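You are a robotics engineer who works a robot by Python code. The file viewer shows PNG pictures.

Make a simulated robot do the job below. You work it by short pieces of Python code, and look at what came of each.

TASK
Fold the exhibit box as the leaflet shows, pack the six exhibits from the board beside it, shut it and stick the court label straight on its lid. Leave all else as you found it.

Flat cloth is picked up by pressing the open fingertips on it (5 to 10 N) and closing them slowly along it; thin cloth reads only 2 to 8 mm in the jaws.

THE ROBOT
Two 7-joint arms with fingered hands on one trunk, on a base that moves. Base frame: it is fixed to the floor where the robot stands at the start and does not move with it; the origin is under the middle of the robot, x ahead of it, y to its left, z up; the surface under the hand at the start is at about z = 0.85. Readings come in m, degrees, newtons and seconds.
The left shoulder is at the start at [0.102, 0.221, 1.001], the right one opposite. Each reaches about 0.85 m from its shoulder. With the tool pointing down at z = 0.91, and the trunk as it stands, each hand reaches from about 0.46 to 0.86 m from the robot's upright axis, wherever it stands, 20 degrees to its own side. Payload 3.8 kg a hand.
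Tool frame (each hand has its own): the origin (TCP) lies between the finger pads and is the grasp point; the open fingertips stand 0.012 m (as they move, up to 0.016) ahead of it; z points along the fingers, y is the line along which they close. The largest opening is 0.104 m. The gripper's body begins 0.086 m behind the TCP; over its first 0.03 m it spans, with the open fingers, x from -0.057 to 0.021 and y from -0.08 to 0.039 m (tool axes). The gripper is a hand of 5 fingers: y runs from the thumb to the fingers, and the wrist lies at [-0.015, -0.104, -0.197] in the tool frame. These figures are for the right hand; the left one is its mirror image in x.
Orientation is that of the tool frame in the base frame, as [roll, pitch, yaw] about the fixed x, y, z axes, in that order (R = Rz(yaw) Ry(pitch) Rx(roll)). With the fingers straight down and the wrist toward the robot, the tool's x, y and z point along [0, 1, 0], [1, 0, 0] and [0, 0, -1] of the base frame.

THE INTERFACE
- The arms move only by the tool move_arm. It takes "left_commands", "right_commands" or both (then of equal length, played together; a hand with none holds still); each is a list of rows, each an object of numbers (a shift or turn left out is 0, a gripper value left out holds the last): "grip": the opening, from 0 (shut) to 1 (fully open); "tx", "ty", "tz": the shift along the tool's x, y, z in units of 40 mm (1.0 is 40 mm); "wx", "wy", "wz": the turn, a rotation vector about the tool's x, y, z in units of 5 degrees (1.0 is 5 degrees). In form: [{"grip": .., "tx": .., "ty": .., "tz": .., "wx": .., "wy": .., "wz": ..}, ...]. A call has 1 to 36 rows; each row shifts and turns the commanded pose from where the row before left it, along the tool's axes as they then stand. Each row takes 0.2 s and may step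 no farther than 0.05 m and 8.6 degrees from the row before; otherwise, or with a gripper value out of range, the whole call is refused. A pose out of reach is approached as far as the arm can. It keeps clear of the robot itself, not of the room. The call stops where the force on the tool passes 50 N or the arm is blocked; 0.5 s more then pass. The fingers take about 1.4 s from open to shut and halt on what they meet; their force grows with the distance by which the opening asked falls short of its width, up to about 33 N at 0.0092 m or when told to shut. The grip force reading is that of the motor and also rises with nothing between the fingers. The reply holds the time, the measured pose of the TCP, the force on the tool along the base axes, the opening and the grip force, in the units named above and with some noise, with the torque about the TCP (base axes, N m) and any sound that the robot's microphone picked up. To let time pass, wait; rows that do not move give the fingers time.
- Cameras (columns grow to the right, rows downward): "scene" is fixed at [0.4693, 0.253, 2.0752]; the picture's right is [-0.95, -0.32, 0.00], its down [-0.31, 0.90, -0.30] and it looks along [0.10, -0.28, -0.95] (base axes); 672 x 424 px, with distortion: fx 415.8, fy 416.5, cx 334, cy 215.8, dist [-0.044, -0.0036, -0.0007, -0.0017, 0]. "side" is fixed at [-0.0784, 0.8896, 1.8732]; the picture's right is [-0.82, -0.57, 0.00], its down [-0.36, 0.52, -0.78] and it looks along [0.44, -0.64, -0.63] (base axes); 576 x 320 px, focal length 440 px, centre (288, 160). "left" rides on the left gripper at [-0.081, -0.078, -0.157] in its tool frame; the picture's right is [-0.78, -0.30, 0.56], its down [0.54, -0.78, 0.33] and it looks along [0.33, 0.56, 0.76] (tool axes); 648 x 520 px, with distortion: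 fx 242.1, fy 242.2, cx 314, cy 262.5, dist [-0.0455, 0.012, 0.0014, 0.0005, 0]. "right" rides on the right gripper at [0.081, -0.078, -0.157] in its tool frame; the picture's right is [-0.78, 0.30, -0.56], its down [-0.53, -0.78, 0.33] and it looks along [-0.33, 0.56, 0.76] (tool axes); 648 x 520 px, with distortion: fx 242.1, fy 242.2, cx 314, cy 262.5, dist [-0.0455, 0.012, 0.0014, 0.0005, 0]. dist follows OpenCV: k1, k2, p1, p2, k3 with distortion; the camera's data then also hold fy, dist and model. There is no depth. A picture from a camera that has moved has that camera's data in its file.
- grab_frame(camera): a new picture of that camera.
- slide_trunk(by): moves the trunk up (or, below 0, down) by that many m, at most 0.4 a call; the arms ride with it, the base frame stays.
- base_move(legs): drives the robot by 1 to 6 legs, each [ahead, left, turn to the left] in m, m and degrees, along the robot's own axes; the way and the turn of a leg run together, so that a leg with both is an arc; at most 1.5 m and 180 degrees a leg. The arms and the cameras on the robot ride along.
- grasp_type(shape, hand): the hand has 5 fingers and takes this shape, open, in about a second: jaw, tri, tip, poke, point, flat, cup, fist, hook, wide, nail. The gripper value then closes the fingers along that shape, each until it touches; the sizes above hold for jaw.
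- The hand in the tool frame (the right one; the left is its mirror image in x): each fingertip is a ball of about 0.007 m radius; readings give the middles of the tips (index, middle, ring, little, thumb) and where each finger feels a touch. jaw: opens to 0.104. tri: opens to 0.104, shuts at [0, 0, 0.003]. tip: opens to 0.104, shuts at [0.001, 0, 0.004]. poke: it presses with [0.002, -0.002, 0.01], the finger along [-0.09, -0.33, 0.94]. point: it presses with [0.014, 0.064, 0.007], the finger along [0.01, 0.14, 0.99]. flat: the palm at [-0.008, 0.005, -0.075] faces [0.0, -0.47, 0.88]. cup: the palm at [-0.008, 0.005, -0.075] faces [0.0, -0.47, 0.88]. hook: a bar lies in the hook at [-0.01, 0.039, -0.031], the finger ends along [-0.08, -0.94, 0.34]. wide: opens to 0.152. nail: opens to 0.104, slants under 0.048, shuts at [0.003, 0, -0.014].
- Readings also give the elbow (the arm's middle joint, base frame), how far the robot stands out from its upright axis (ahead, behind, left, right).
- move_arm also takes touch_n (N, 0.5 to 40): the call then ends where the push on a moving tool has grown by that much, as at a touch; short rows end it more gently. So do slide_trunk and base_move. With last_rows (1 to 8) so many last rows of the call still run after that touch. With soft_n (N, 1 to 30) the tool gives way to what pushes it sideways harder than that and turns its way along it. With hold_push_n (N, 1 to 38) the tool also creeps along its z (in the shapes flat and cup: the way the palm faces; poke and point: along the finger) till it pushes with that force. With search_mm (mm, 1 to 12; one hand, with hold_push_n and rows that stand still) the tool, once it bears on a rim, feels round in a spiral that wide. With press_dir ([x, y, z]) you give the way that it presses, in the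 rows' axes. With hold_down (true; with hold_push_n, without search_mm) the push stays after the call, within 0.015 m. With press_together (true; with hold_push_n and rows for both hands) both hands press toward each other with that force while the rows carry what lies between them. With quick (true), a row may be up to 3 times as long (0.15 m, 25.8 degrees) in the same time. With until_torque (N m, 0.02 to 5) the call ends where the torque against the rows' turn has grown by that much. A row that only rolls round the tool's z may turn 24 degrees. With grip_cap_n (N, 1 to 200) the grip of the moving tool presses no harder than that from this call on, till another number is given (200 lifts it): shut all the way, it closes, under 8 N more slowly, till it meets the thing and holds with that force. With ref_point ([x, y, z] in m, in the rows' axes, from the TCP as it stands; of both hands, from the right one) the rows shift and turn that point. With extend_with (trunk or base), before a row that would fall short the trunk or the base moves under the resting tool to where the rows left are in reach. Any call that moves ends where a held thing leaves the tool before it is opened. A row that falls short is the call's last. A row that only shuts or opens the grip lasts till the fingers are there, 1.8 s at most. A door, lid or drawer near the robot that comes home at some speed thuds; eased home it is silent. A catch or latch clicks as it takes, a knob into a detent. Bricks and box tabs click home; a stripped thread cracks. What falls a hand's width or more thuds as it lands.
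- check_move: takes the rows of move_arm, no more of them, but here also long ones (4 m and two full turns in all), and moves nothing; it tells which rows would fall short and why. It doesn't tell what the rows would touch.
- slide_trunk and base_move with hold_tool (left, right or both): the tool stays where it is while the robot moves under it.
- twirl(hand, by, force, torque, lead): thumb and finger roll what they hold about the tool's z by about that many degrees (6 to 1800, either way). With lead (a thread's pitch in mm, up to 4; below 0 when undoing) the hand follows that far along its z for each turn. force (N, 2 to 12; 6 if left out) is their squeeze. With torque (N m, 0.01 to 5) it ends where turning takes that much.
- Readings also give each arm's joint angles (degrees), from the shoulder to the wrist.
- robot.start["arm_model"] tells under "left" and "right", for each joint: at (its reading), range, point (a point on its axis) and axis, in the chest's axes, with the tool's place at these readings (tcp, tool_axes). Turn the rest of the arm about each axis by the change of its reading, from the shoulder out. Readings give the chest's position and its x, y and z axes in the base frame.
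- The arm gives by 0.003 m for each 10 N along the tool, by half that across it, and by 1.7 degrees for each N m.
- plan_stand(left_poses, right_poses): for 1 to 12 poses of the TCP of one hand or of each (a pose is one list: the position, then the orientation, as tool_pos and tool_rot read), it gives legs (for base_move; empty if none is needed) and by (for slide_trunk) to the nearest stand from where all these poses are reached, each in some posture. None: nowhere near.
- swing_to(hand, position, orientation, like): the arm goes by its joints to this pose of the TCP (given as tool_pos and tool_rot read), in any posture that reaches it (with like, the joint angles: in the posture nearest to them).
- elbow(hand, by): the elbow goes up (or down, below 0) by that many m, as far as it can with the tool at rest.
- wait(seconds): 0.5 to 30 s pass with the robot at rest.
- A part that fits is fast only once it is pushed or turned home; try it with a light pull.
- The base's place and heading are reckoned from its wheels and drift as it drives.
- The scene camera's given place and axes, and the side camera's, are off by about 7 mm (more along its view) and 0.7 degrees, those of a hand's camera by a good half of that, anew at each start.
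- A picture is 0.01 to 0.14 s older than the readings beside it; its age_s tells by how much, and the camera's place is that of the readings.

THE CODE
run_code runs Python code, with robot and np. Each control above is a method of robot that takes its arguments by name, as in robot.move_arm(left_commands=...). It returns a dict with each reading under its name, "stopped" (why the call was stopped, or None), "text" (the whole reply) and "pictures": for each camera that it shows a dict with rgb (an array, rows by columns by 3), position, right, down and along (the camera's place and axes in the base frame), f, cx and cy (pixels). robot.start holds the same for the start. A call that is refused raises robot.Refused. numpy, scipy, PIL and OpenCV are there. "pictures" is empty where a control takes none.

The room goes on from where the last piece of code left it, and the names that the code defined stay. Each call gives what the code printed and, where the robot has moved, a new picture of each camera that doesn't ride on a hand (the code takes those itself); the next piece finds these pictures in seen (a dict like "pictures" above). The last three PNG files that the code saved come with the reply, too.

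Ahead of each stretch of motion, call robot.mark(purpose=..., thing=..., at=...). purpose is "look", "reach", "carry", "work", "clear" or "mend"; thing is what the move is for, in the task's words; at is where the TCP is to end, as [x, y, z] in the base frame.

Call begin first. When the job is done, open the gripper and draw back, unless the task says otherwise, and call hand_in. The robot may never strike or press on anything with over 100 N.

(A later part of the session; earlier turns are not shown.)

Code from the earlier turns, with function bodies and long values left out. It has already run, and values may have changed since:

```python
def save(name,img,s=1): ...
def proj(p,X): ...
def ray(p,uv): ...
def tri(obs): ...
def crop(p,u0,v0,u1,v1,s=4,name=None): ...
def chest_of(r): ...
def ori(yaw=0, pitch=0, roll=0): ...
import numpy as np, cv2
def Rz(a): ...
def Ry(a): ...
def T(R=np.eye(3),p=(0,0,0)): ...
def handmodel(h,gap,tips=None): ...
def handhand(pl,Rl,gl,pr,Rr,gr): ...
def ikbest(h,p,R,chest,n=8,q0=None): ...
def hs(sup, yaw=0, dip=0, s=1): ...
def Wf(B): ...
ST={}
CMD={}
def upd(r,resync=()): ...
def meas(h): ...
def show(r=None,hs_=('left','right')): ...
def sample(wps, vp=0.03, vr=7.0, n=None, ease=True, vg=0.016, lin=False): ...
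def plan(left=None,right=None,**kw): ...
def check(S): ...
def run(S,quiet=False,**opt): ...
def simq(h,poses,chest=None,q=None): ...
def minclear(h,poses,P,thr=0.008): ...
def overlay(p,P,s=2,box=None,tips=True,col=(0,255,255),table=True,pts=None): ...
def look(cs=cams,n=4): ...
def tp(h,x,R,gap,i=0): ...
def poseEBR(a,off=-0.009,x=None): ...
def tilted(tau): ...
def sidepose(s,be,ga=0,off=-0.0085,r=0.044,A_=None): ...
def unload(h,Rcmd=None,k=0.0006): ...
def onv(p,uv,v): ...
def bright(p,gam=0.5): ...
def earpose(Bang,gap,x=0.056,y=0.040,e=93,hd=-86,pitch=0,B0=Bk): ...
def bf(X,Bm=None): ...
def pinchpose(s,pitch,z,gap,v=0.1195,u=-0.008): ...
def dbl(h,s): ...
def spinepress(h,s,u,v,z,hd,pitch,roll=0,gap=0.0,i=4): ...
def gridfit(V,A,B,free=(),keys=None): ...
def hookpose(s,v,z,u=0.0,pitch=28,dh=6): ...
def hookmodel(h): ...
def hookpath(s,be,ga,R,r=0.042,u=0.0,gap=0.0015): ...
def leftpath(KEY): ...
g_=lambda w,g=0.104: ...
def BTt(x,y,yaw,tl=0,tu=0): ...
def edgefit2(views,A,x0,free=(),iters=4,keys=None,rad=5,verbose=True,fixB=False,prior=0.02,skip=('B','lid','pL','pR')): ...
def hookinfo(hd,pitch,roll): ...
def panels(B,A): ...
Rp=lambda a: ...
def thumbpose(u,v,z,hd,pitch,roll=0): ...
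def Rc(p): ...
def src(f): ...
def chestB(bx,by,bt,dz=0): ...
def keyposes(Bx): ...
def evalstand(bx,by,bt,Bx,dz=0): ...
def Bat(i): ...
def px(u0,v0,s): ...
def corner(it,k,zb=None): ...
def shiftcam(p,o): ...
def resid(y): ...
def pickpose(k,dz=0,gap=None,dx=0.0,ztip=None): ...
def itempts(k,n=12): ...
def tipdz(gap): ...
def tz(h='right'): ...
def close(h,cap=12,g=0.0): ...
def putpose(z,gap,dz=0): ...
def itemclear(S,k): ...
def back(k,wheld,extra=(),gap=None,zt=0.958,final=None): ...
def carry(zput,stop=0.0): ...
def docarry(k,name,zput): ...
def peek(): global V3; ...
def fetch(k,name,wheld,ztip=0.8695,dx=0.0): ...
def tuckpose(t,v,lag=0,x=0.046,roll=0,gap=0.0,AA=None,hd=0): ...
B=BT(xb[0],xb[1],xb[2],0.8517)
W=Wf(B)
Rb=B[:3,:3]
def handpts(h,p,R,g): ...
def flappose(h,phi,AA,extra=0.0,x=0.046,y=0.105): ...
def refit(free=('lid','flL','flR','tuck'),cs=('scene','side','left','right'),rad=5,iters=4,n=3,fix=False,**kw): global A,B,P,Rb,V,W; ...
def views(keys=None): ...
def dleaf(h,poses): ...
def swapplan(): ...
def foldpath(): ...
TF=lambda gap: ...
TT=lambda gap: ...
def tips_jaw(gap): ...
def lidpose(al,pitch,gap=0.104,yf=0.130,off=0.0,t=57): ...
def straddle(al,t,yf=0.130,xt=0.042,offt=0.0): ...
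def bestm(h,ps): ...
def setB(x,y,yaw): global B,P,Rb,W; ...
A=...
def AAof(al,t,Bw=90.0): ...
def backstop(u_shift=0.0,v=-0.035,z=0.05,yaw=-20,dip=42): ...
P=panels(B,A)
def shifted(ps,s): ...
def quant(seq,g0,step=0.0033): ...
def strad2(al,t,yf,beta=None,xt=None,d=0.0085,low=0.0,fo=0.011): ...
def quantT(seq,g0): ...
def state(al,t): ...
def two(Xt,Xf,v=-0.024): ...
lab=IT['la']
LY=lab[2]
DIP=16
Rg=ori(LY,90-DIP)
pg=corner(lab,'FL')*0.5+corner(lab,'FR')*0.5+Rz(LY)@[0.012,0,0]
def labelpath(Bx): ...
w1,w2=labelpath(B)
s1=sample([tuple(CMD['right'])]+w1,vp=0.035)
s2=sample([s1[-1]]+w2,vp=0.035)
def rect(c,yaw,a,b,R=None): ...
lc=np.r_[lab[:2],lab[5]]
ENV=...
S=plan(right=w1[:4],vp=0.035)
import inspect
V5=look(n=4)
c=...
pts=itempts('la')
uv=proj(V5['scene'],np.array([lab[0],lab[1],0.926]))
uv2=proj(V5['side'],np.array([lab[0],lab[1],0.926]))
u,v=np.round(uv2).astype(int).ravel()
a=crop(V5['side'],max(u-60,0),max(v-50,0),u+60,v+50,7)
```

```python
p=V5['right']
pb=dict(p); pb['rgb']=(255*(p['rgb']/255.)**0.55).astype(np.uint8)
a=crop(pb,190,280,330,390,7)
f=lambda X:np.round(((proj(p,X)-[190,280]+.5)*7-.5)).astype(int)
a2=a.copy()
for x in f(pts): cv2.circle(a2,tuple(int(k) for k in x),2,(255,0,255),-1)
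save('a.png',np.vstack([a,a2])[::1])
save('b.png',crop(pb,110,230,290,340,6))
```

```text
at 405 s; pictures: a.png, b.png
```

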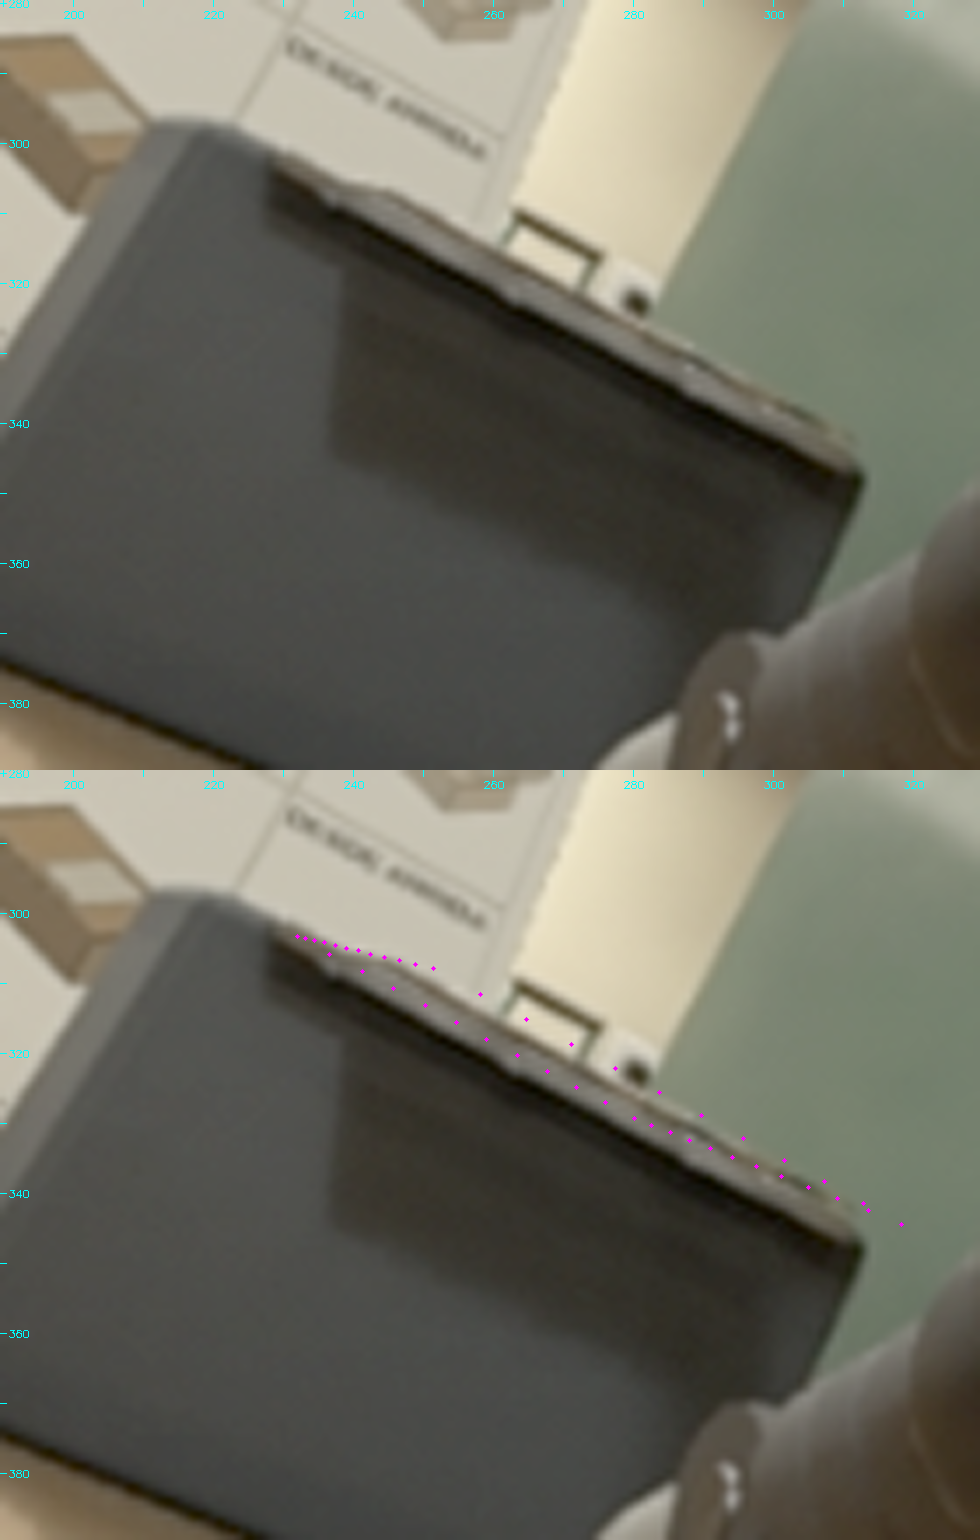

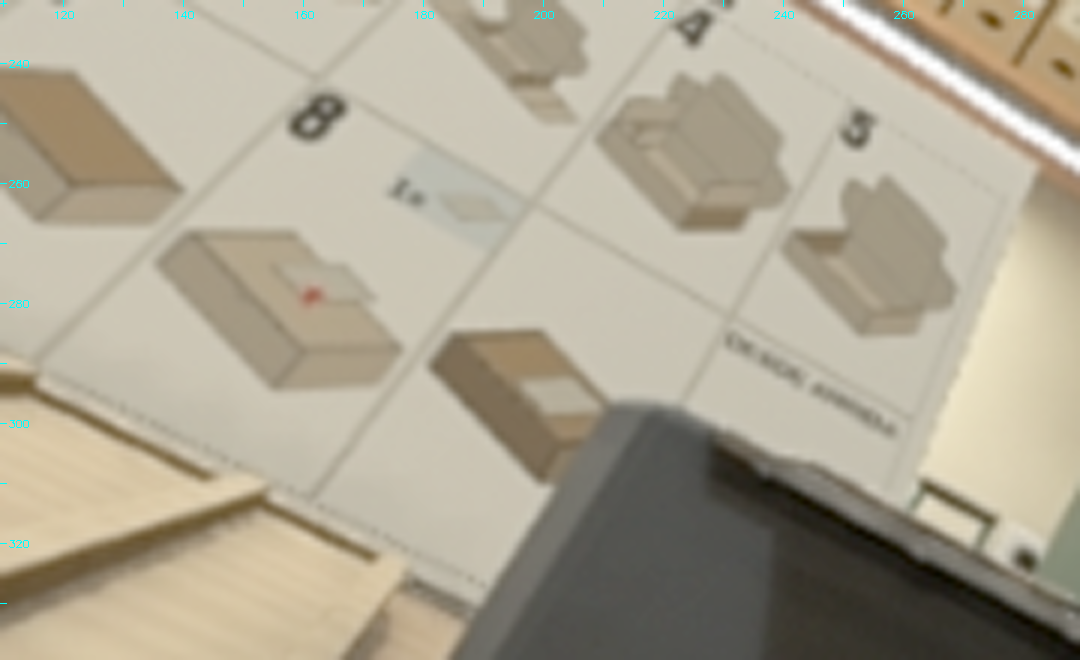

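```python
fs=px(379,61,7); fd=px(335,69,7)
NL=[(V5['scene'],fs(515,471)),(V5['side'],fd(478,423)),(V5['right'],(244,306.5))]
NR=[(V5['scene'],fs(570,329)),(V5['side'],fd(549,360)),(V5['right'],(311.5,342))]
for o in (NL,NR): print(tri(o), tri(o[:2])[0], tri([o[0],o[2]]))
print(tri([(V5['scene'],fs(272,378)),(V5['side'],fd(291,343))]), tri([(V5['scene'],fs(333,239)),(V5['side'],fd(366,285))]))
pp,R=meas('right'); tips=np.array(ST['right_fingertips'])@R.T+pp
print(np.round(tips,4))
for c in V5: print(c,np.round(proj(V5[c],tips),1).tolist())
save('a.png',overlay(V5['right'],{},4,(220,200,420,430),table=False))
save('b.png',overlay(V5['scene'],{},8,(420,80,510,150),table=False,pts=pts[[0,11,23,35]]))
save('c.png',overlay(V5['side'],{},8,(370,90,460,160),table=False,pts=pts[[0,11,23,35]]))
```

```text
(array([ 0.33279338, -0.4581201 ,  0.92587687]), [array([-0.3,  0.7]), array([-0.2,  0.1]), array([ 3.6, -0.2])]) [ 0.33266402 -0.46141533  0.92453019] (array([ 0.33326477, -0.45798729,  0.92573984]), [array([-0.5,  0.8]), array([ 3.2, -0.2])])
(array([ 0.32602595, -0.53461265,  0.92693623]), [array([-0.5,  1. ]), array([-0.4, -0.1]), array([4.1, 0.1])]) [ 0.32541098 -0.54019498  0.92375843] (array([ 0.32731884, -0.53464313,  0.92714331]), [array([-0.9,  0.8]), array([ 3.5, -0.4])])
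(array([ 0.44766114, -0.47215038,  0.92571937]), [array([-0.1,  0.1]), array([ 0.1, -0. ])]) (array([ 0.43956988, -0.5512935 ,  0.9246159 ]), [array([-0.2,  0.1]), array([ 0.1, -0. ])])
[[ 0.2978 -0.4846  0.9974]
 [ 0.2974 -0.5023  0.9975]
 [ 0.2245 -0.5113  0.9492]
 [ 0.2192 -0.5227  0.9478]
 [ 0.265  -0.4903  0.8853]]
scene [[471.3, 112.4], [472.8, 107.5], [491.7, 120.1], [494.0, 117.7], [471.3, 132.2]]
side [[417.8, 112.5], [419.8, 110.3], [437.4, 126.6], [439.8, 125.9], [421.3, 139.7]]
left [[30873.4, -21798.8], [69088.1, -49346.0], [-10000.0, -10000.0], [-10000.0, -10000.0], [3982.3, -1477.8]]
right [[325.4, 252.1], [339.4, 262.7], [390.1, 328.3], [407.0, 339.4], [287.8, 395.2]]
at 405 s; pictures: a.png, b.png, c.png
```

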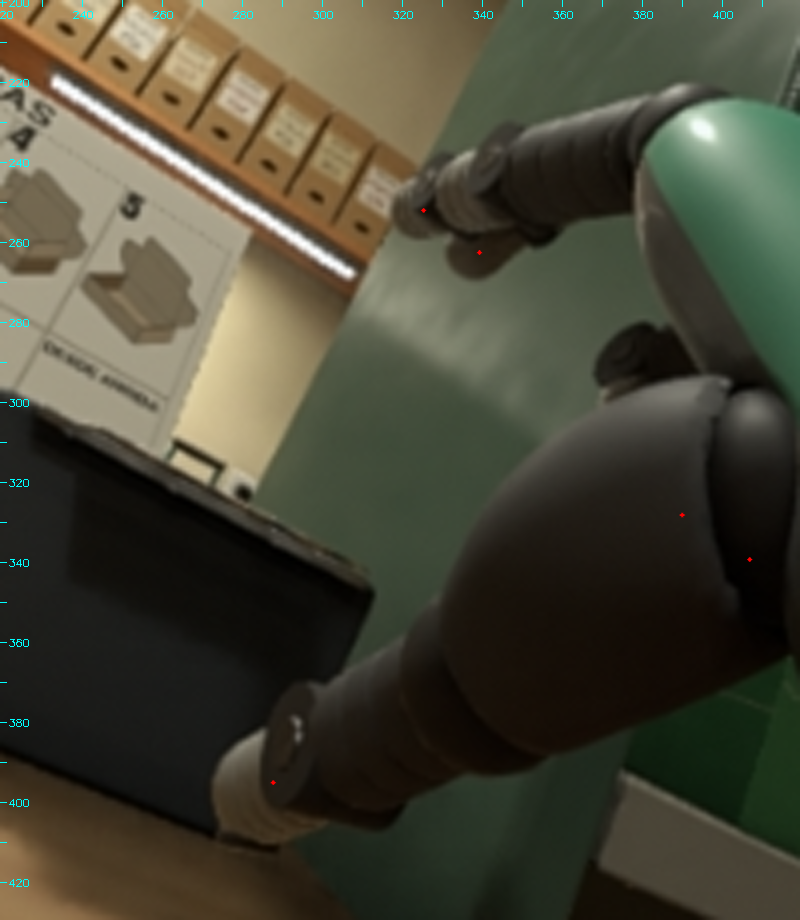

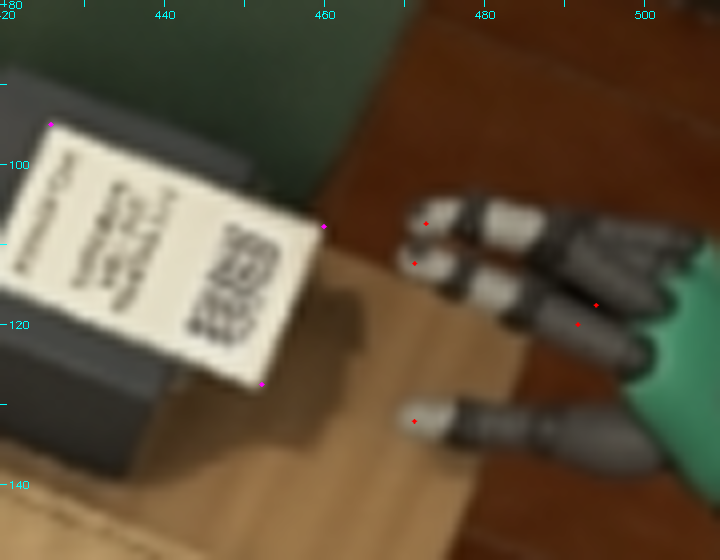

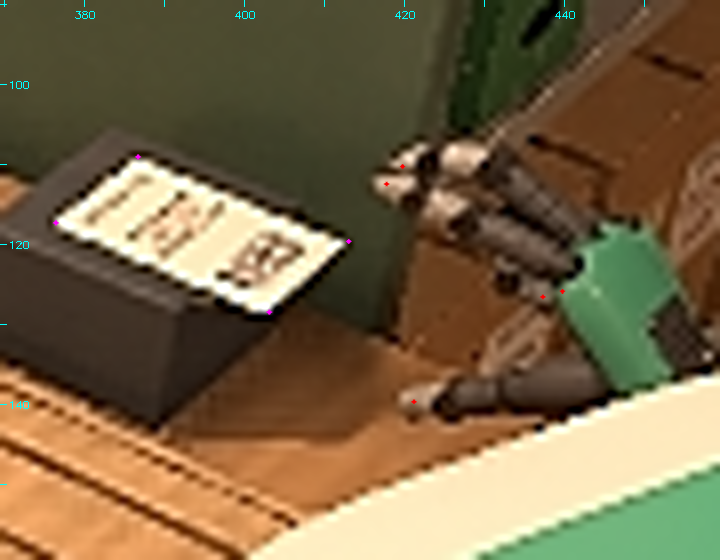

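```python
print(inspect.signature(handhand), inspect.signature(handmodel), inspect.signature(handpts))
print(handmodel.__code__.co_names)
ch=chest_of(ST)
print(ch, ST['robot x, y, heading'])
ppl=W(-0.042,-0.02,0.075+0.1*np.sin(np.radians(DIP))); Rpl=Rb@ori(0,90-DIP)
w1,w2=labelpath(B)
seq=sample([(pg,Rg,0.0)]+w2[:4])
for nm,c in [('now',ch),('back',chestB(-0.19,0.206,-6.9)),('backleft',chestB(-0.18,0.28,-6.9))]:
    o=simq('right',seq,c)
    print(nm); 
    for x in o[::4]+[o[-1]]: print('  ',x)
```

```text
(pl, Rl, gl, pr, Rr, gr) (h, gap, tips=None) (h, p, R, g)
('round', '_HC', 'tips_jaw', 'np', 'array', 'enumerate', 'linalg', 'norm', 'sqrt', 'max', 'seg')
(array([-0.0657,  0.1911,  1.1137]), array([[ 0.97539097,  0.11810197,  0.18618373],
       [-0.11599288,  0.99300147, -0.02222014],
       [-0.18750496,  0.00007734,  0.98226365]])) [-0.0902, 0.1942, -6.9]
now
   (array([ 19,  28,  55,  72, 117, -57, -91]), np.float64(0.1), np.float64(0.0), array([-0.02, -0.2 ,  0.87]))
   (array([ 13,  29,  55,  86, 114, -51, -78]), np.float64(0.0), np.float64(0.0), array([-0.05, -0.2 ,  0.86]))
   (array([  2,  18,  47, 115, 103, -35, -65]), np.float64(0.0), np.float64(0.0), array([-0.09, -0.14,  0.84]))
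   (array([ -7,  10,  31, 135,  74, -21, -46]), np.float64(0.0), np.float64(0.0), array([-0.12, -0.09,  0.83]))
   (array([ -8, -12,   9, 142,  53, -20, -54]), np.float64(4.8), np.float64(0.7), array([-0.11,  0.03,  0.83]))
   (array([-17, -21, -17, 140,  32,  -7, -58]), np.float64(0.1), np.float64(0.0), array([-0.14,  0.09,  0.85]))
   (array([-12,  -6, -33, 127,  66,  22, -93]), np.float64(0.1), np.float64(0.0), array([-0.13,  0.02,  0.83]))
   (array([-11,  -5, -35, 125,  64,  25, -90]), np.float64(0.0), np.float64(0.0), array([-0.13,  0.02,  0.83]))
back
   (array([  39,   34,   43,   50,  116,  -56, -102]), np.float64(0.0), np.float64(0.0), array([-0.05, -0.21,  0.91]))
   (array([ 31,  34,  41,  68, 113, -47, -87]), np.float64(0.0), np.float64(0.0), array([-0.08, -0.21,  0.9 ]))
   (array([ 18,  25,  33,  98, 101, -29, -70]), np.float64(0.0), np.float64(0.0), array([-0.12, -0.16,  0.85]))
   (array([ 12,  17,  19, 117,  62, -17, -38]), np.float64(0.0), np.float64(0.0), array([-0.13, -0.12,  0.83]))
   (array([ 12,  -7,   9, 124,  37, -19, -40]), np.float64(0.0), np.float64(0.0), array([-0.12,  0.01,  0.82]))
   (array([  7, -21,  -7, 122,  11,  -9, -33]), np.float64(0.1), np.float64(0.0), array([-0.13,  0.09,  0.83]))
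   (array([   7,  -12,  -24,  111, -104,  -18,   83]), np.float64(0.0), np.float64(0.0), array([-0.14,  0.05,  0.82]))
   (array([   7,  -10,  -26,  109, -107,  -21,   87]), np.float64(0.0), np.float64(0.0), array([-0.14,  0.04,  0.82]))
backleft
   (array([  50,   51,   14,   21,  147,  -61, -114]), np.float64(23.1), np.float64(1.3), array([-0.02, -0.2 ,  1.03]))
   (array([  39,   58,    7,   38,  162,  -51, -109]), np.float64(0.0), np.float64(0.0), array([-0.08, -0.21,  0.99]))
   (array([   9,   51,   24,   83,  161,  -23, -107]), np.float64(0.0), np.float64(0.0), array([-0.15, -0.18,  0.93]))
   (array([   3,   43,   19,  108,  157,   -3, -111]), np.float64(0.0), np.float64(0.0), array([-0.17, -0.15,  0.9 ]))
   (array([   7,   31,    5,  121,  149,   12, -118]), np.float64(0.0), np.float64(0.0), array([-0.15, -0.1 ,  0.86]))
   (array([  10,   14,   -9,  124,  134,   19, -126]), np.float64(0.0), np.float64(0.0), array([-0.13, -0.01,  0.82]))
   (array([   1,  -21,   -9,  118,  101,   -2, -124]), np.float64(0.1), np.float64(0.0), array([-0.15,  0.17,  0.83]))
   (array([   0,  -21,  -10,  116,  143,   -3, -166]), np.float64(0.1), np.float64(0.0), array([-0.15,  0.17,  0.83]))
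at 405 s; pictures: none, as the robot has not moved
```

```python
ZL=0.0745
def lpress(u,v,hd,pitch,roll,gap=0.03,z=ZL+0.0095):
    R=Rb@ori(hd,pitch,roll)
    tipc=np.array([0.003,0.0075+gap/2,0.004])  # between index and middle
    return (W(u,v,z)-R@tipc,R,gap)
res=[]
for hd in (-30,-45,-60,-75,-90):
  for pitch in (0,10,20,30):
    for roll in (-10,0,10):
        L=lpress(0.04,-0.02,hd,pitch,roll,0.02)
        hh=handhand(*L,ppl,Rpl,0.02)
        b=ikbest('left',L[0],L[1],ch,n=4,q0=np.radians(ST['left_joint angles']))
        res.append((hd,pitch,roll,hh,round(b[5]),np.round(np.degrees(b[1])).astype(int)))
for r_ in res:
    if r_[2]==0: print(r_)
```

```text
(-30, 0, 0, (21.0, 'thumb', 'index_tip'), 42, array([ 94,  31, -78, 102,  63, -71,  41]))
(-30, 10, 0, (14.9, 'thumb', 'index_tip'), 34, array([ 93,  37, -80, 110,  52, -63,  49]))
(-30, 20, 0, (10.3, 'thumb', 'index_tip'), 27, array([ 91,  41, -83, 117,  38, -55,  58]))
(-30, 30, 0, (7.9, 'thumb', 'index_tip'), 23, array([ 88,  45, -87, 121,  20, -49,  69]))
(-45, 0, 0, (29.9, 'thumb', 'index_tip'), 45, array([ 95,  33, -78,  99,  74, -64,  21]))
(-45, 10, 0, (27.1, 'thumb', 'index_tip'), 37, array([ 94,  40, -82, 107,  68, -52,  26]))
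(-45, 20, 0, (26.0, 'thumb', 'index_tip'), 32, array([ 94,  46, -86, 112,  57, -39,  35]))
(-45, 30, 0, (26.2, 'cam', 'palm'), 28, array([ 92,  50, -90, 116,  37, -28,  49]))
(-60, 0, 0, (40.0, 'thumb', 'index_tip'), 51, array([ 96,  33, -79,  93,  87, -62,  -2]))
(-60, 10, 0, (39.8, 'thumb', 'index_tip'), 45, array([ 95,  40, -82,  99,  88, -48,  -2]))
(-60, 20, 0, (41.0, 'thumb', 'index_tip'), 40, array([ 98,  46, -90, 104,  91, -31,  -4]))
(-60, 30, 0, (40.9, 'index', 'index_tip'), 37, array([ 108,   48, -109,  107,  107,  -10,  -17]))
(-75, 0, 0, (50.4, 'thumb', 'index_tip'), 51, array([ 96,  31, -79,  85, 100, -64, -24]))
(-75, 10, 0, (49.0, 'index', 'middle_tip'), 54, array([ 94,  37, -80,  90, 106, -53, -30]))
(-75, 20, 0, (47.3, 'index', 'index_tip'), 48, array([ 92,  42, -82,  93, 116, -42, -39]))
(-75, 30, 0, (44.7, 'index', 'index_tip'), 37, array([ 86,  45, -80,  94, 127, -35, -53]))
(-90, 0, 0, (47.0, 'index', 'middle_tip'), 43, array([ 96,  26, -78,  75, 109, -72, -45]))
(-90, 10, 0, (47.2, 'index', 'middle_tip'), 47, array([ 93,  31, -77,  77, 117, -65, -51]))
(-90, 20, 0, (47.5, 'index', 'index_tip'), 38, array([ 89,  34, -77,  78, 126, -59, -60]))
(-90, 30, 0, (47.2, 'index', 'index_tip'), 29, array([ 83,  36, -73,  78, 135, -57, -69]))
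at 405 s; pictures: none, as the robot has not moved
```

```python
LW=lpress(0.035,0.055,-70,10,0,0.025,z=ZL+0.0095+0.06)
l1=(CMD['left'][0]+[0,0,0.045],Rb@ori(-8,12)@Ry(-4),0.07)
pg=np.array([0.3405,-0.4995,0.9262])
S=plan(left=[l1,LW],right=[(pg+Rz(LY)@[-0.025,0,0.005],Rg,0.06),(pg,Rg,0.03)],vp=0.022)
print(type(S), {k:len(v) for k,v in S.items()} if isinstance(S,dict) else len(S))
check(S)
print(minclear('left',S['left'][2:],P,0.02))
print(minclear('right',S['right'],ENV,0.02))
print(simq('left',S['left'])[-1], simq('right',S['right'])[-1])
```

```text
<class 'dict'> {'left': 13, 'right': 13}
check 13 rows: every row is in reach
left fingertips at the last pose, as now bent (base frame): [[0.47, 0.154, 0.999], [0.487, 0.155, 0.999], [0.503, 0.162, 1.003], [0.516, 0.166, 1.018], [0.455, 0.248, 0.984]]
right fingertips at the last pose, as now bent (base frame): [[0.359, -0.493, 0.98], [0.358, -0.511, 0.98], [0.285, -0.52, 0.93], [0.277, -0.531, 0.932], [0.325, -0.499, 0.867]]
[]
[(10.4, 12, 'label', 'thumb'), (11.8, 12, 'label', 'middle_tip'), (11.9, 12, 'label', 'index_tip'), (13.9, 12, 'label', 'ring_tip'), (14.3, 12, 'label', 'thumb_tip'), (15.6, 12, 'dispF', 'thumb_tip'), (15.7, 12, 'label', 'index'), (16.1, 12, 'label', 'middle'), (16.2, 12, 'dispF', 'middle_tip'), (16.4, 12, 'dispF', 'index_tip'), (18.0, 12, 'label', 'ring'), (18.4, 12, 'label', 'little_tip'), (18.5, 12, 'disp', 'middle_tip'), (18.8, 12, 'disp', 'index_tip'), (19.7, 12, 'dispF', 'ring_tip')]
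(array([ 89,  46, -64,  96, 103, -65, -26]), np.float64(0.0), np.float64(0.0), array([0.24, 0.57, 1.07])) (array([ 20,  27,  55,  70, 118, -58, -94]), np.float64(0.0), np.float64(0.0), array([-0.02, -0.19,  0.86]))
at 405 s; pictures: scene, side
```

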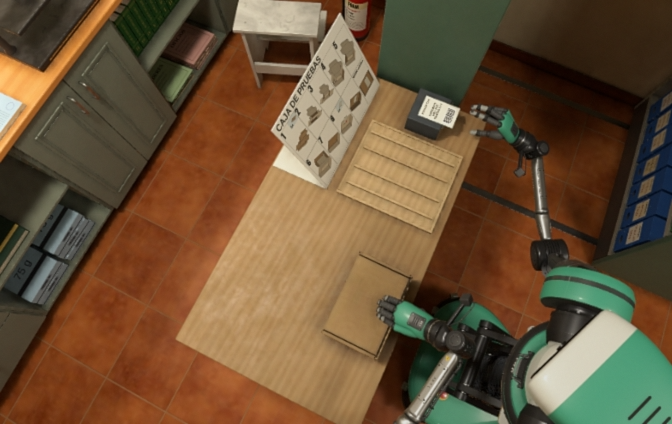

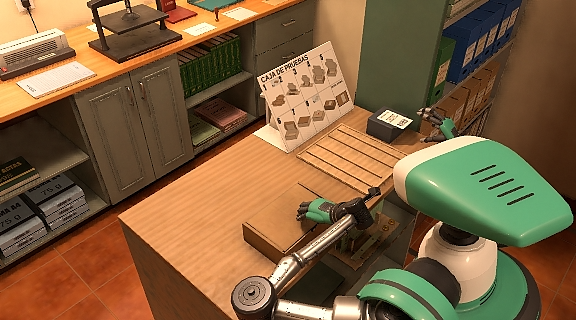

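```python
robot.mark(purpose='reach',thing='court label',at=[float(x) for x in pg])
r=run(S)
V6=look(n=3)
save('a.png',np.hstack([bright(V6['left'],0.7),bright(V6['right'],0.6)]),1.4)
save('b.png',np.hstack([crop(V6['scene'],300,230,440,380,5),crop(V6['side'],220,150,360,300,5)]))
save('c.png',np.hstack([crop(V6['scene'],400,70,500,150,6),crop(V6['side'],355,85,455,165,6)]))
```

```text
t 408.5 stopped: None
  left [0.465, 0.2024, 0.9948] [170.1, 0.1, 12.5] err [-0.   1.  -1.4] 0.1 F [0.4, -0.6, -0.4] T [-0.01, 0.03, 0.0] gap 0.0251 0.0 q [ 87  46 -62  95 101 -66 -25] el [0.2385, 0.5705, 1.0693]
  right [0.34, -0.499, 0.9234] [105.6, -0.1, 84.5] err [-0.5  0.5 -2.8] 0.4 F [-1.0, 0.5, -0.3] T [0.0, -0.02, -0.02] gap 0.0315 0.1 q [ 21  27  55  70 117 -59 -94] el [-0.0129, -0.1944, 0.8629]
   left joints allow a turn about the tool's z of : [130.0, -200.0]
   right joints allow a turn about the tool's z of : [40.0, -100.0]
Traceback (most recent call last):
  File "code219", line 4, in <module>
    save('a.png',np.hstack([bright(V6['left'],0.7),bright(V6['right'],0.6)]),1.4)
    ~~~~^^^^^^^^^^^^^^^^^^^^^^^^^^^^^^^^^^^^^^^^^^^^^^^^^^^^^^^^^^^^^^^^^^^^^^^^^
  File "code1", line 14, in save
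    im=Image.fromarray(img)
TypeError: Cannot handle this data type: (1, 1), |O
at 408 s; pictures: scene, side
```

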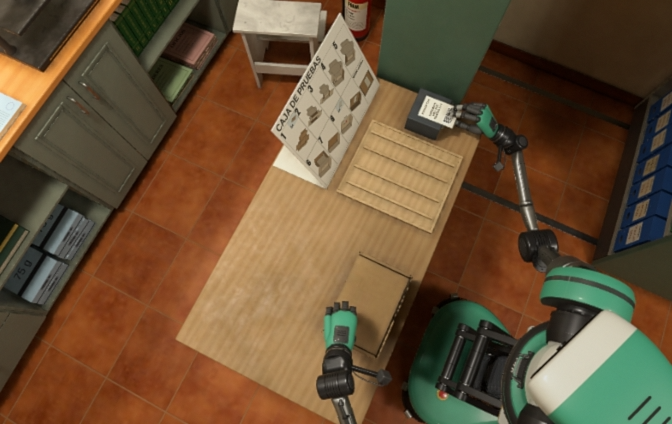

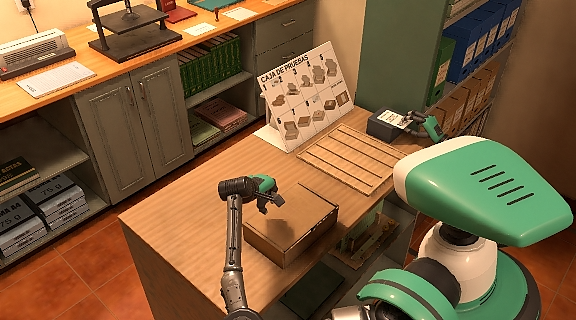

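```python
save('a.png',bright(V6['left'],0.7)['rgb'],1.6)
save('b.png',crop(bright(V6['right'],0.55),170,220,400,400,5))
save('c.png',np.hstack([crop(V6['scene'],300,230,440,380,5),crop(V6['side'],220,150,360,300,5)]))
```

```text
at 408 s; pictures: a.png, b.png, c.png
```

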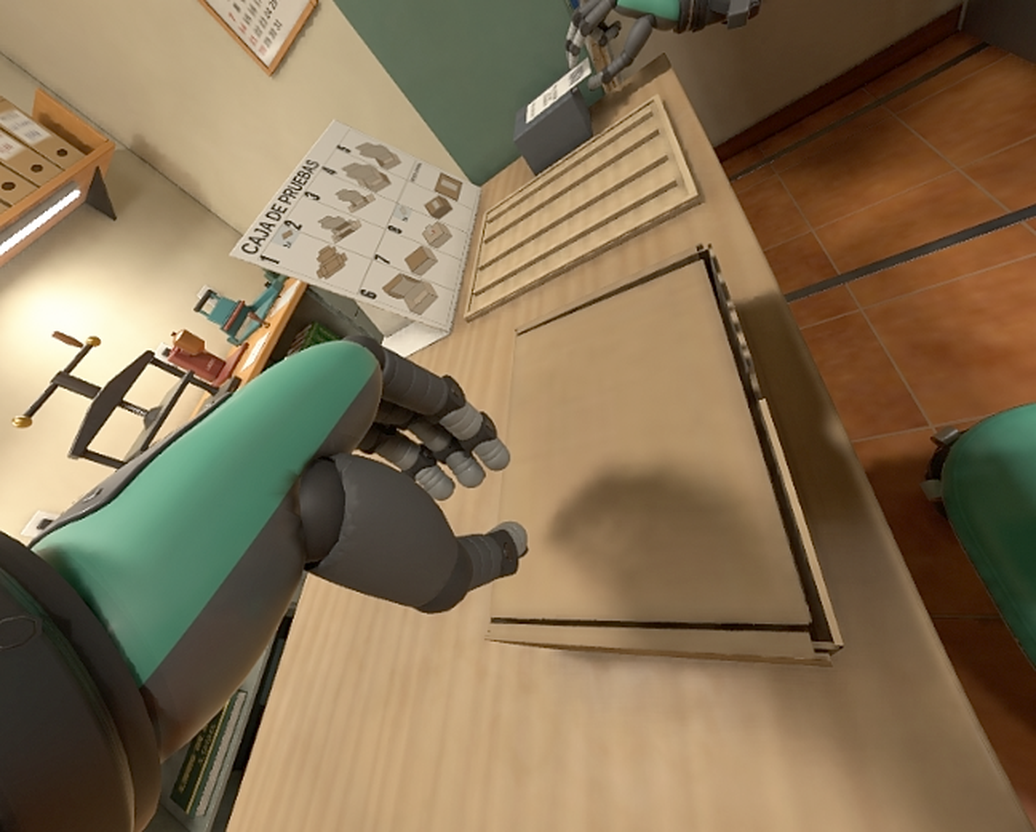

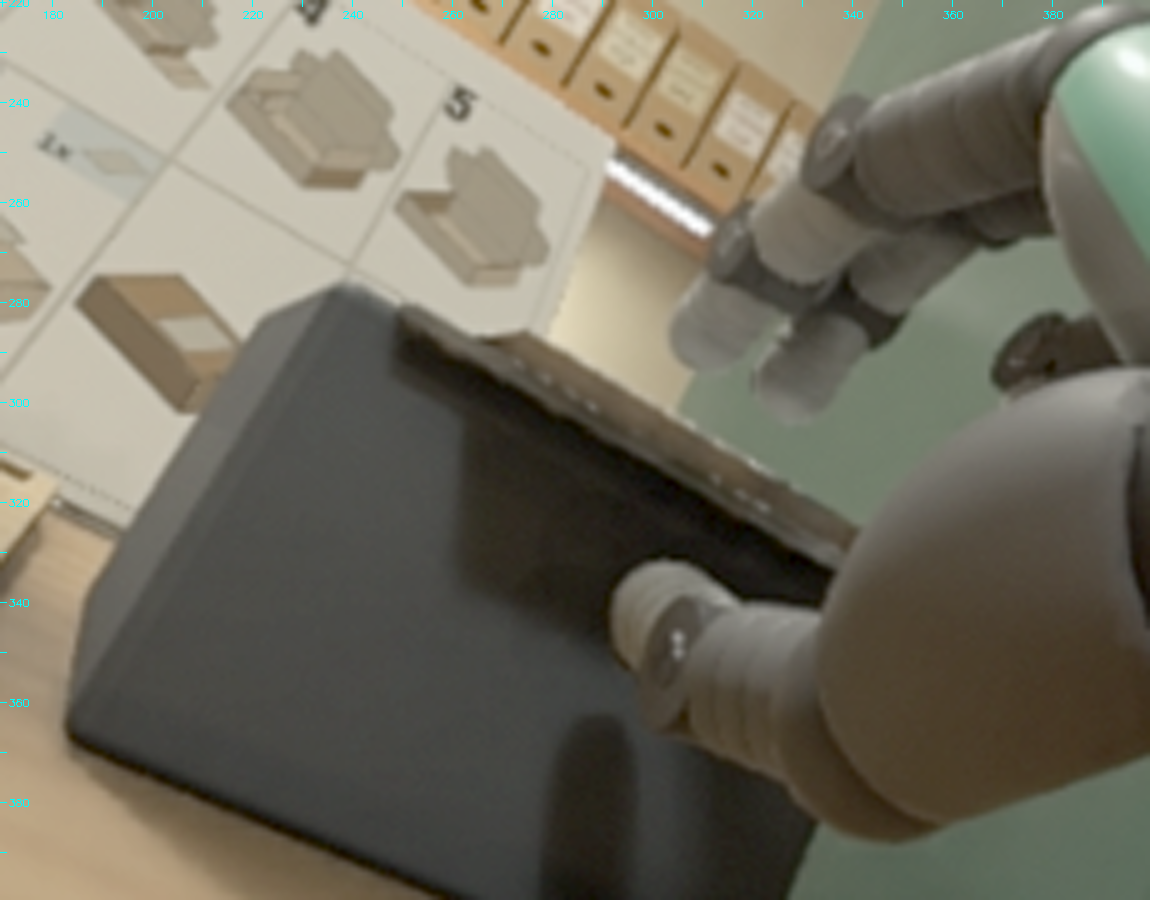

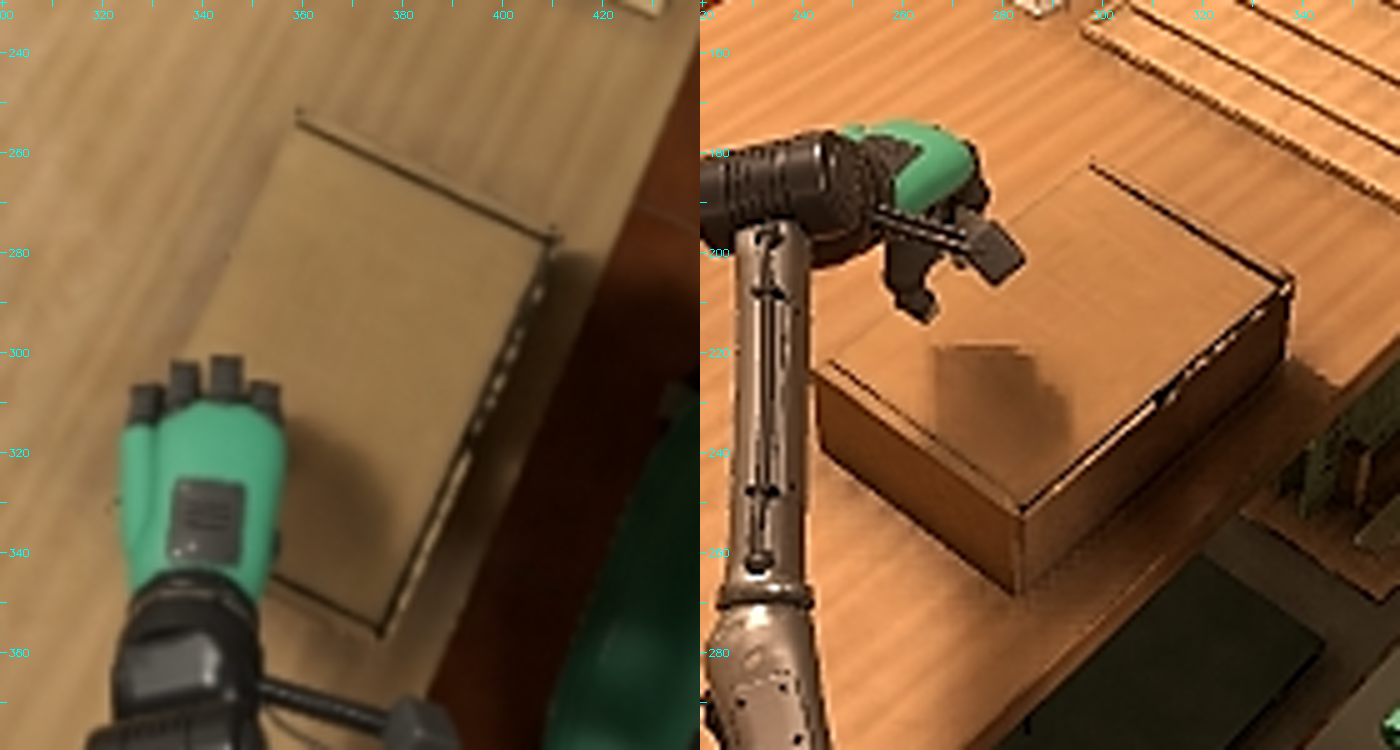

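```python
p=V6['right']
print(tri([(p,(274.3,286.2)),(V5['right'],(244,306.5)),(V5['scene'],fs(515,471)),(V5['side'],fd(478,423))]))
print(tri([(p,(274.3,286.2)),(V5['right'],(244,306.5))]))
for uv,x in [((274.3,286.2),0.3328),((341,325.3),0.328)]:
    d=ray(p,uv); t=(x-p['position'][0])/d[0]; print(p['position']+t*d)
pp,R=meas('right'); tips=np.array(ST['right_fingertips'])@R.T+pp; print(np.round(tips,4))
print(np.round(proj(p,tips),1))
save('a.png',overlay(bright(V6['left'],0.8),{},8,(310,0,400,90),table=False,pts=pts[[0,11,23,35]]))
```

```text
(array([ 0.33304257, -0.45845312,  0.92498134]), [array([ 1.5, -1.7]), array([3.3, 0.8]), array([-0.5,  0.8]), array([-0.3,  0.2])])
(array([ 0.33048183, -0.45594324,  0.92352058]), [array([-1.1, -1.7]), array([0.8, 1.3])])
[ 0.3328     -0.45802115  0.9234004 ]
[ 0.328      -0.51819142  0.92417706]
[[ 0.3509 -0.4911  0.944 ]
 [ 0.349  -0.5086  0.9437]
 [ 0.2827 -0.5189  0.9318]
 [ 0.2752 -0.5286  0.932 ]
 [ 0.3362 -0.4989  0.9007]]
[[310.5 284.1]
 [326.9 295. ]
 [392.8 325.9]
 [412.2 334.4]
 [302.6 342. ]]
at 408 s; pictures: a.png
```

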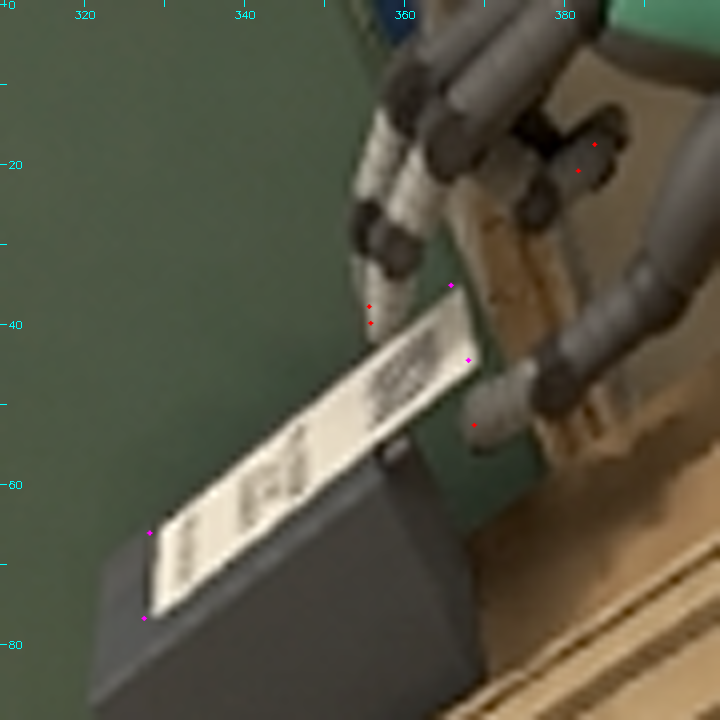

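```python
pg2=pg+[0.001,0,0.002]
S=plan(right=[(pg2,Rg,0.012)],vg=0.009)
S['right']=S['right']+[(pg2,Rg,0.0)]
print(len(S['right']),[round(s[2],4) for s in S['right']])
r=run(S,grip_cap_n=10)
print(r['text'])
V7=look(n=3)
save('a.png',crop(bright(V7['left'],0.8),310,0,400,90,8))
save('b.png',crop(bright(V7['right'],0.55),170,220,400,400,5))
save('c.png',np.hstack([crop(V7['scene'],400,70,500,150,6),crop(V7['side'],355,85,455,165,6)]))
```

```text
5 [np.float64(0.0271), np.float64(0.021), np.float64(0.0149), np.float64(0.012), 0.0]
t 411.4 stopped: None
  right [0.3417, -0.5007, 0.9252] [105.6, -0.1, 84.5] err [ 0.2 -1.2 -3. ] 0.4 F [0.6, 1.2, 0.9] T [0.03, -0.08, -0.02] gap 0.0 10.9 q [ 21  27  55  70 117 -59 -94] el [-0.0127, -0.195, 0.8638]
   right_touch : [[0.0091, 0.0013, 0.0056], [-0.009, 0.0005, 0.0057], None, None, [-0.0002, -0.0002, 0.0002]]
   right joints allow a turn about the tool's z of : [40.0, -100.0]
time_s: 411.4
left_tool_pos: [0.4655, 0.2024, 0.9943]
left_tool_rot: [170.1, 0.1, 12.6]
left_force: [-0.1, 0.4, -0.2]
left_ft_torque: [-0.01, -0.05, 0.0]
left_finger_gap: 0.0252
left_gripper_force: 0.1
left_shape: jaw
left_fingertips: [[-0.0065, 0.0197, 0.0035], [0.0117, 0.0198, 0.0044], [0.0273, 0.02, -0.0001], [0.041, 0.0217, -0.0114], [0.0004, -0.02, 0.003]]
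left_joint angles: [87.1, 45.6, -61.5, 95.4, 101.3, -66.4, -25.4]
left_elbow: [0.24, 0.5682, 1.0674]
right_tool_pos: [0.3417, -0.5007, 0.9252]
right_tool_rot: [105.6, -0.1, 84.5]
right_force: [0.6, 1.2, 0.9]
right_ft_torque: [0.03, -0.08, -0.02]
right_finger_gap: 0.0
right_gripper_force: 10.9
right_shape: tri
right_fingertips: [[0.0091, 0.0051, 0.004], [-0.0091, 0.0064, 0.0025], [-0.0255, -0.0075, -0.0576], [-0.0361, -0.0079, -0.064], [-0.0002, -0.0062, 0.0022]]
right_touch: [[0.0091, 0.0013, 0.0056], [-0.009, 0.0005, 0.0057], -, -, [-0.0002, -0.0002, 0.0002]]
right_joint angles: [20.8, 27.0, 55.3, 69.7, 117.0, -59.0, -93.9]
right_elbow: [-0.0127, -0.195, 0.8638]
right joints allow a turn about the tool's z of: [40.0, -100.0]
trunk travel left (down, up): [-0.188, 0.268]
robot x, y, heading: [-0.0902, 0.1942, -6.9]
stands out: [0.617, 0.389, 0.489, 0.702]
chest position: [-0.0666, 0.1907, 1.1141]
chest axes: [[0.9753, -0.1158, -0.188], [0.1179, 0.993, 0.0], [0.1867, -0.0222, 0.9822]]
at 411 s; pictures: scene, side, a.png, b.png, c.png
```

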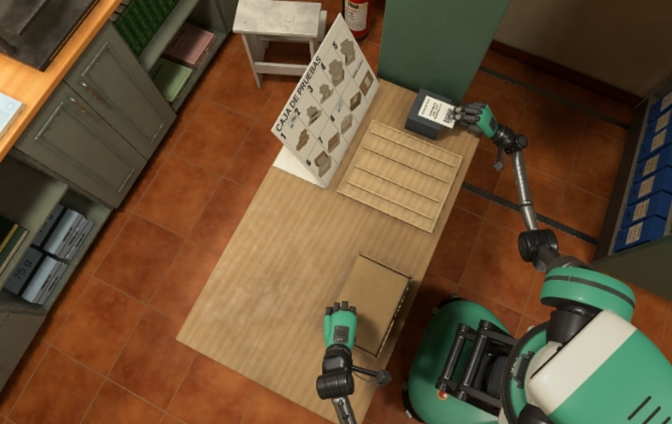

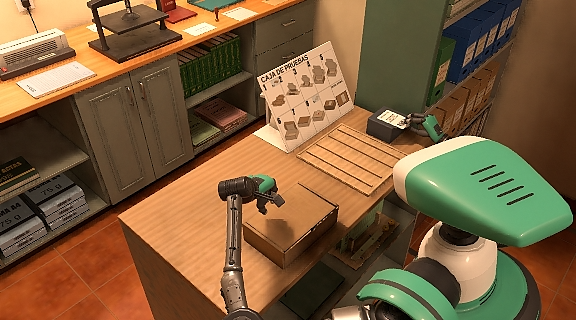

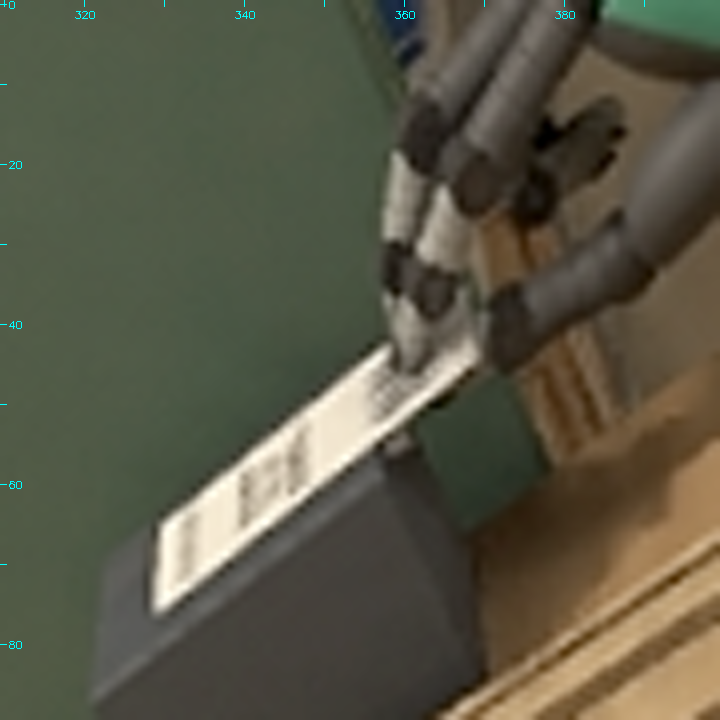

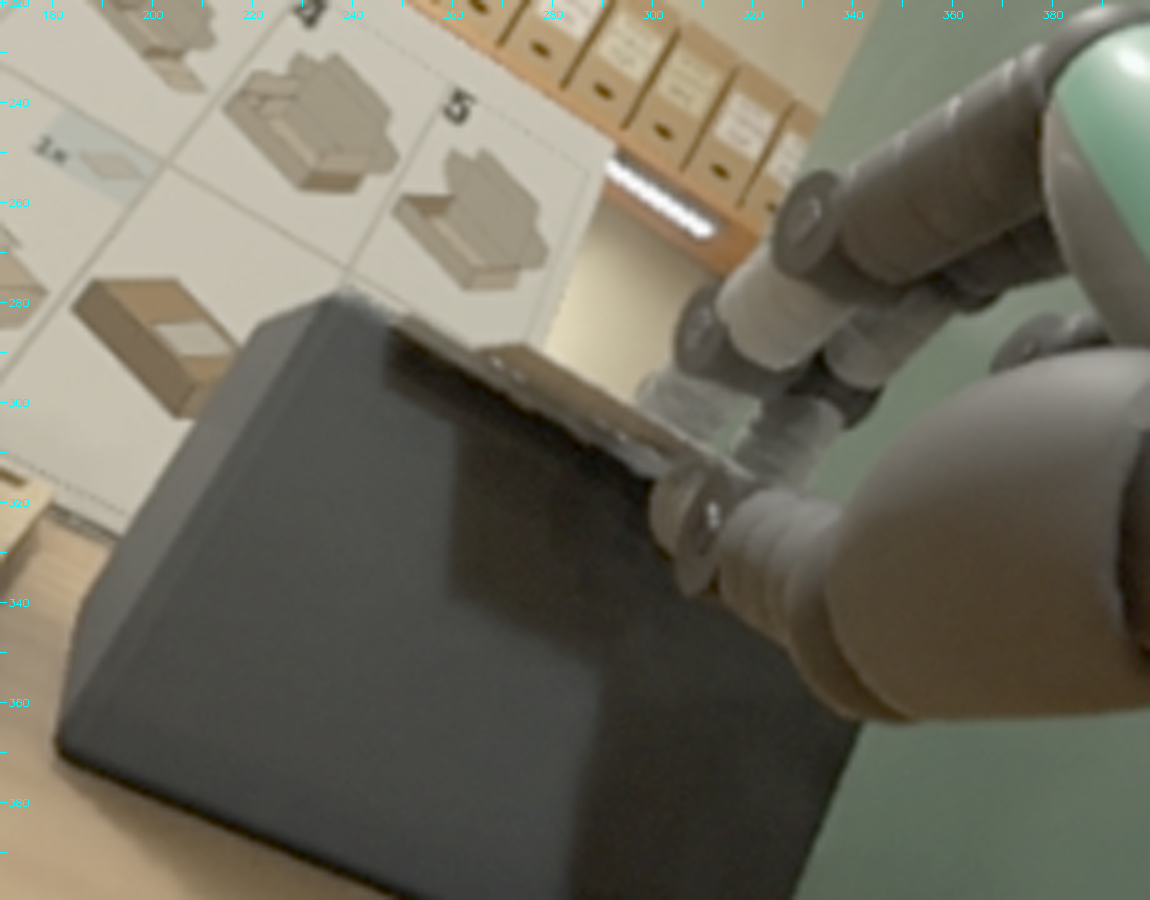

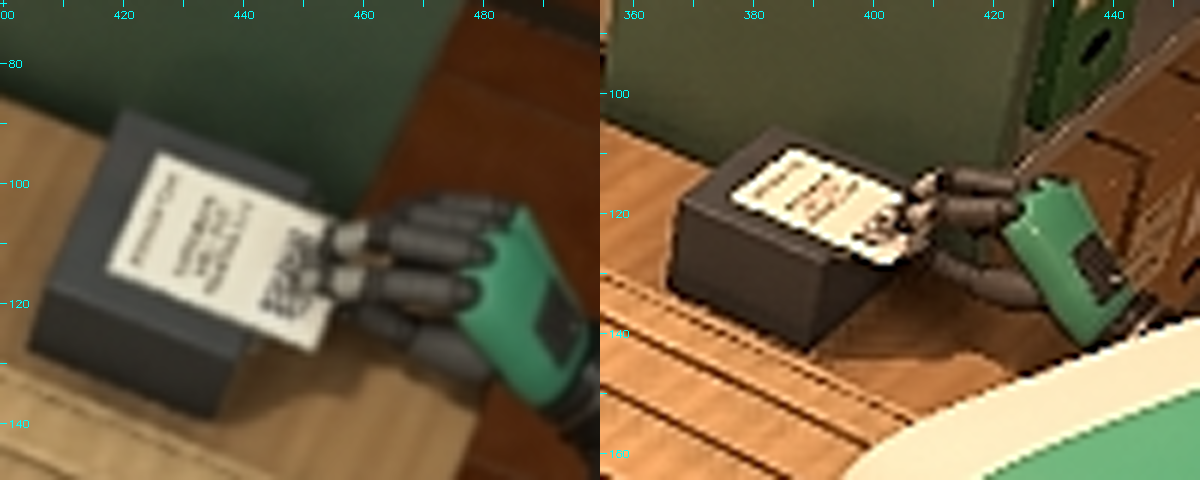

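```python
pe=pg2+Rz(LY)@[-0.008,0,0.03]
robot.mark(purpose='work',thing='court label (peel it off the dispenser)',at=[float(x) for x in pe+Rz(LY)@[-0.012,0,0.04]])
S=plan(right=[(pe,Rg,0.0)],vp=0.005)
print(len(S['right']))
r=run(S,touch_n=7)
V8=look(n=3)
save('a.png',crop(bright(V8['left'],0.8),300,0,400,90,8))
save('b.png',crop(bright(V8['right'],0.55),170,220,400,400,5))
save('c.png',np.hstack([crop(V8['scene'],400,70,500,150,6),crop(V8['side'],355,85,455,165,6)]))
```

```text
8
t 413.3 stopped: None
  right [0.3314, -0.5004, 0.9557] [105.6, -0.1, 84.4] err [-2.1 -1.7 -2.5] 0.4 F [0.8, 0.8, 0.6] T [-0.01, 0.01, -0.01] gap 0.0 9.6 q [ 18  28  55  75 117 -56 -89] el [-0.0265, -0.1969, 0.8643]
   right_touch : [[0.0096, 0.0006, 0.0032], [-0.0088, 0.0015, 0.0028], None, None, [0.0003, -0.0004, 0.0024]]
   right joints allow a turn about the tool's z of : [40.0, -110.0]
at 413 s; pictures: scene, side, a.png, b.png, c.png
```

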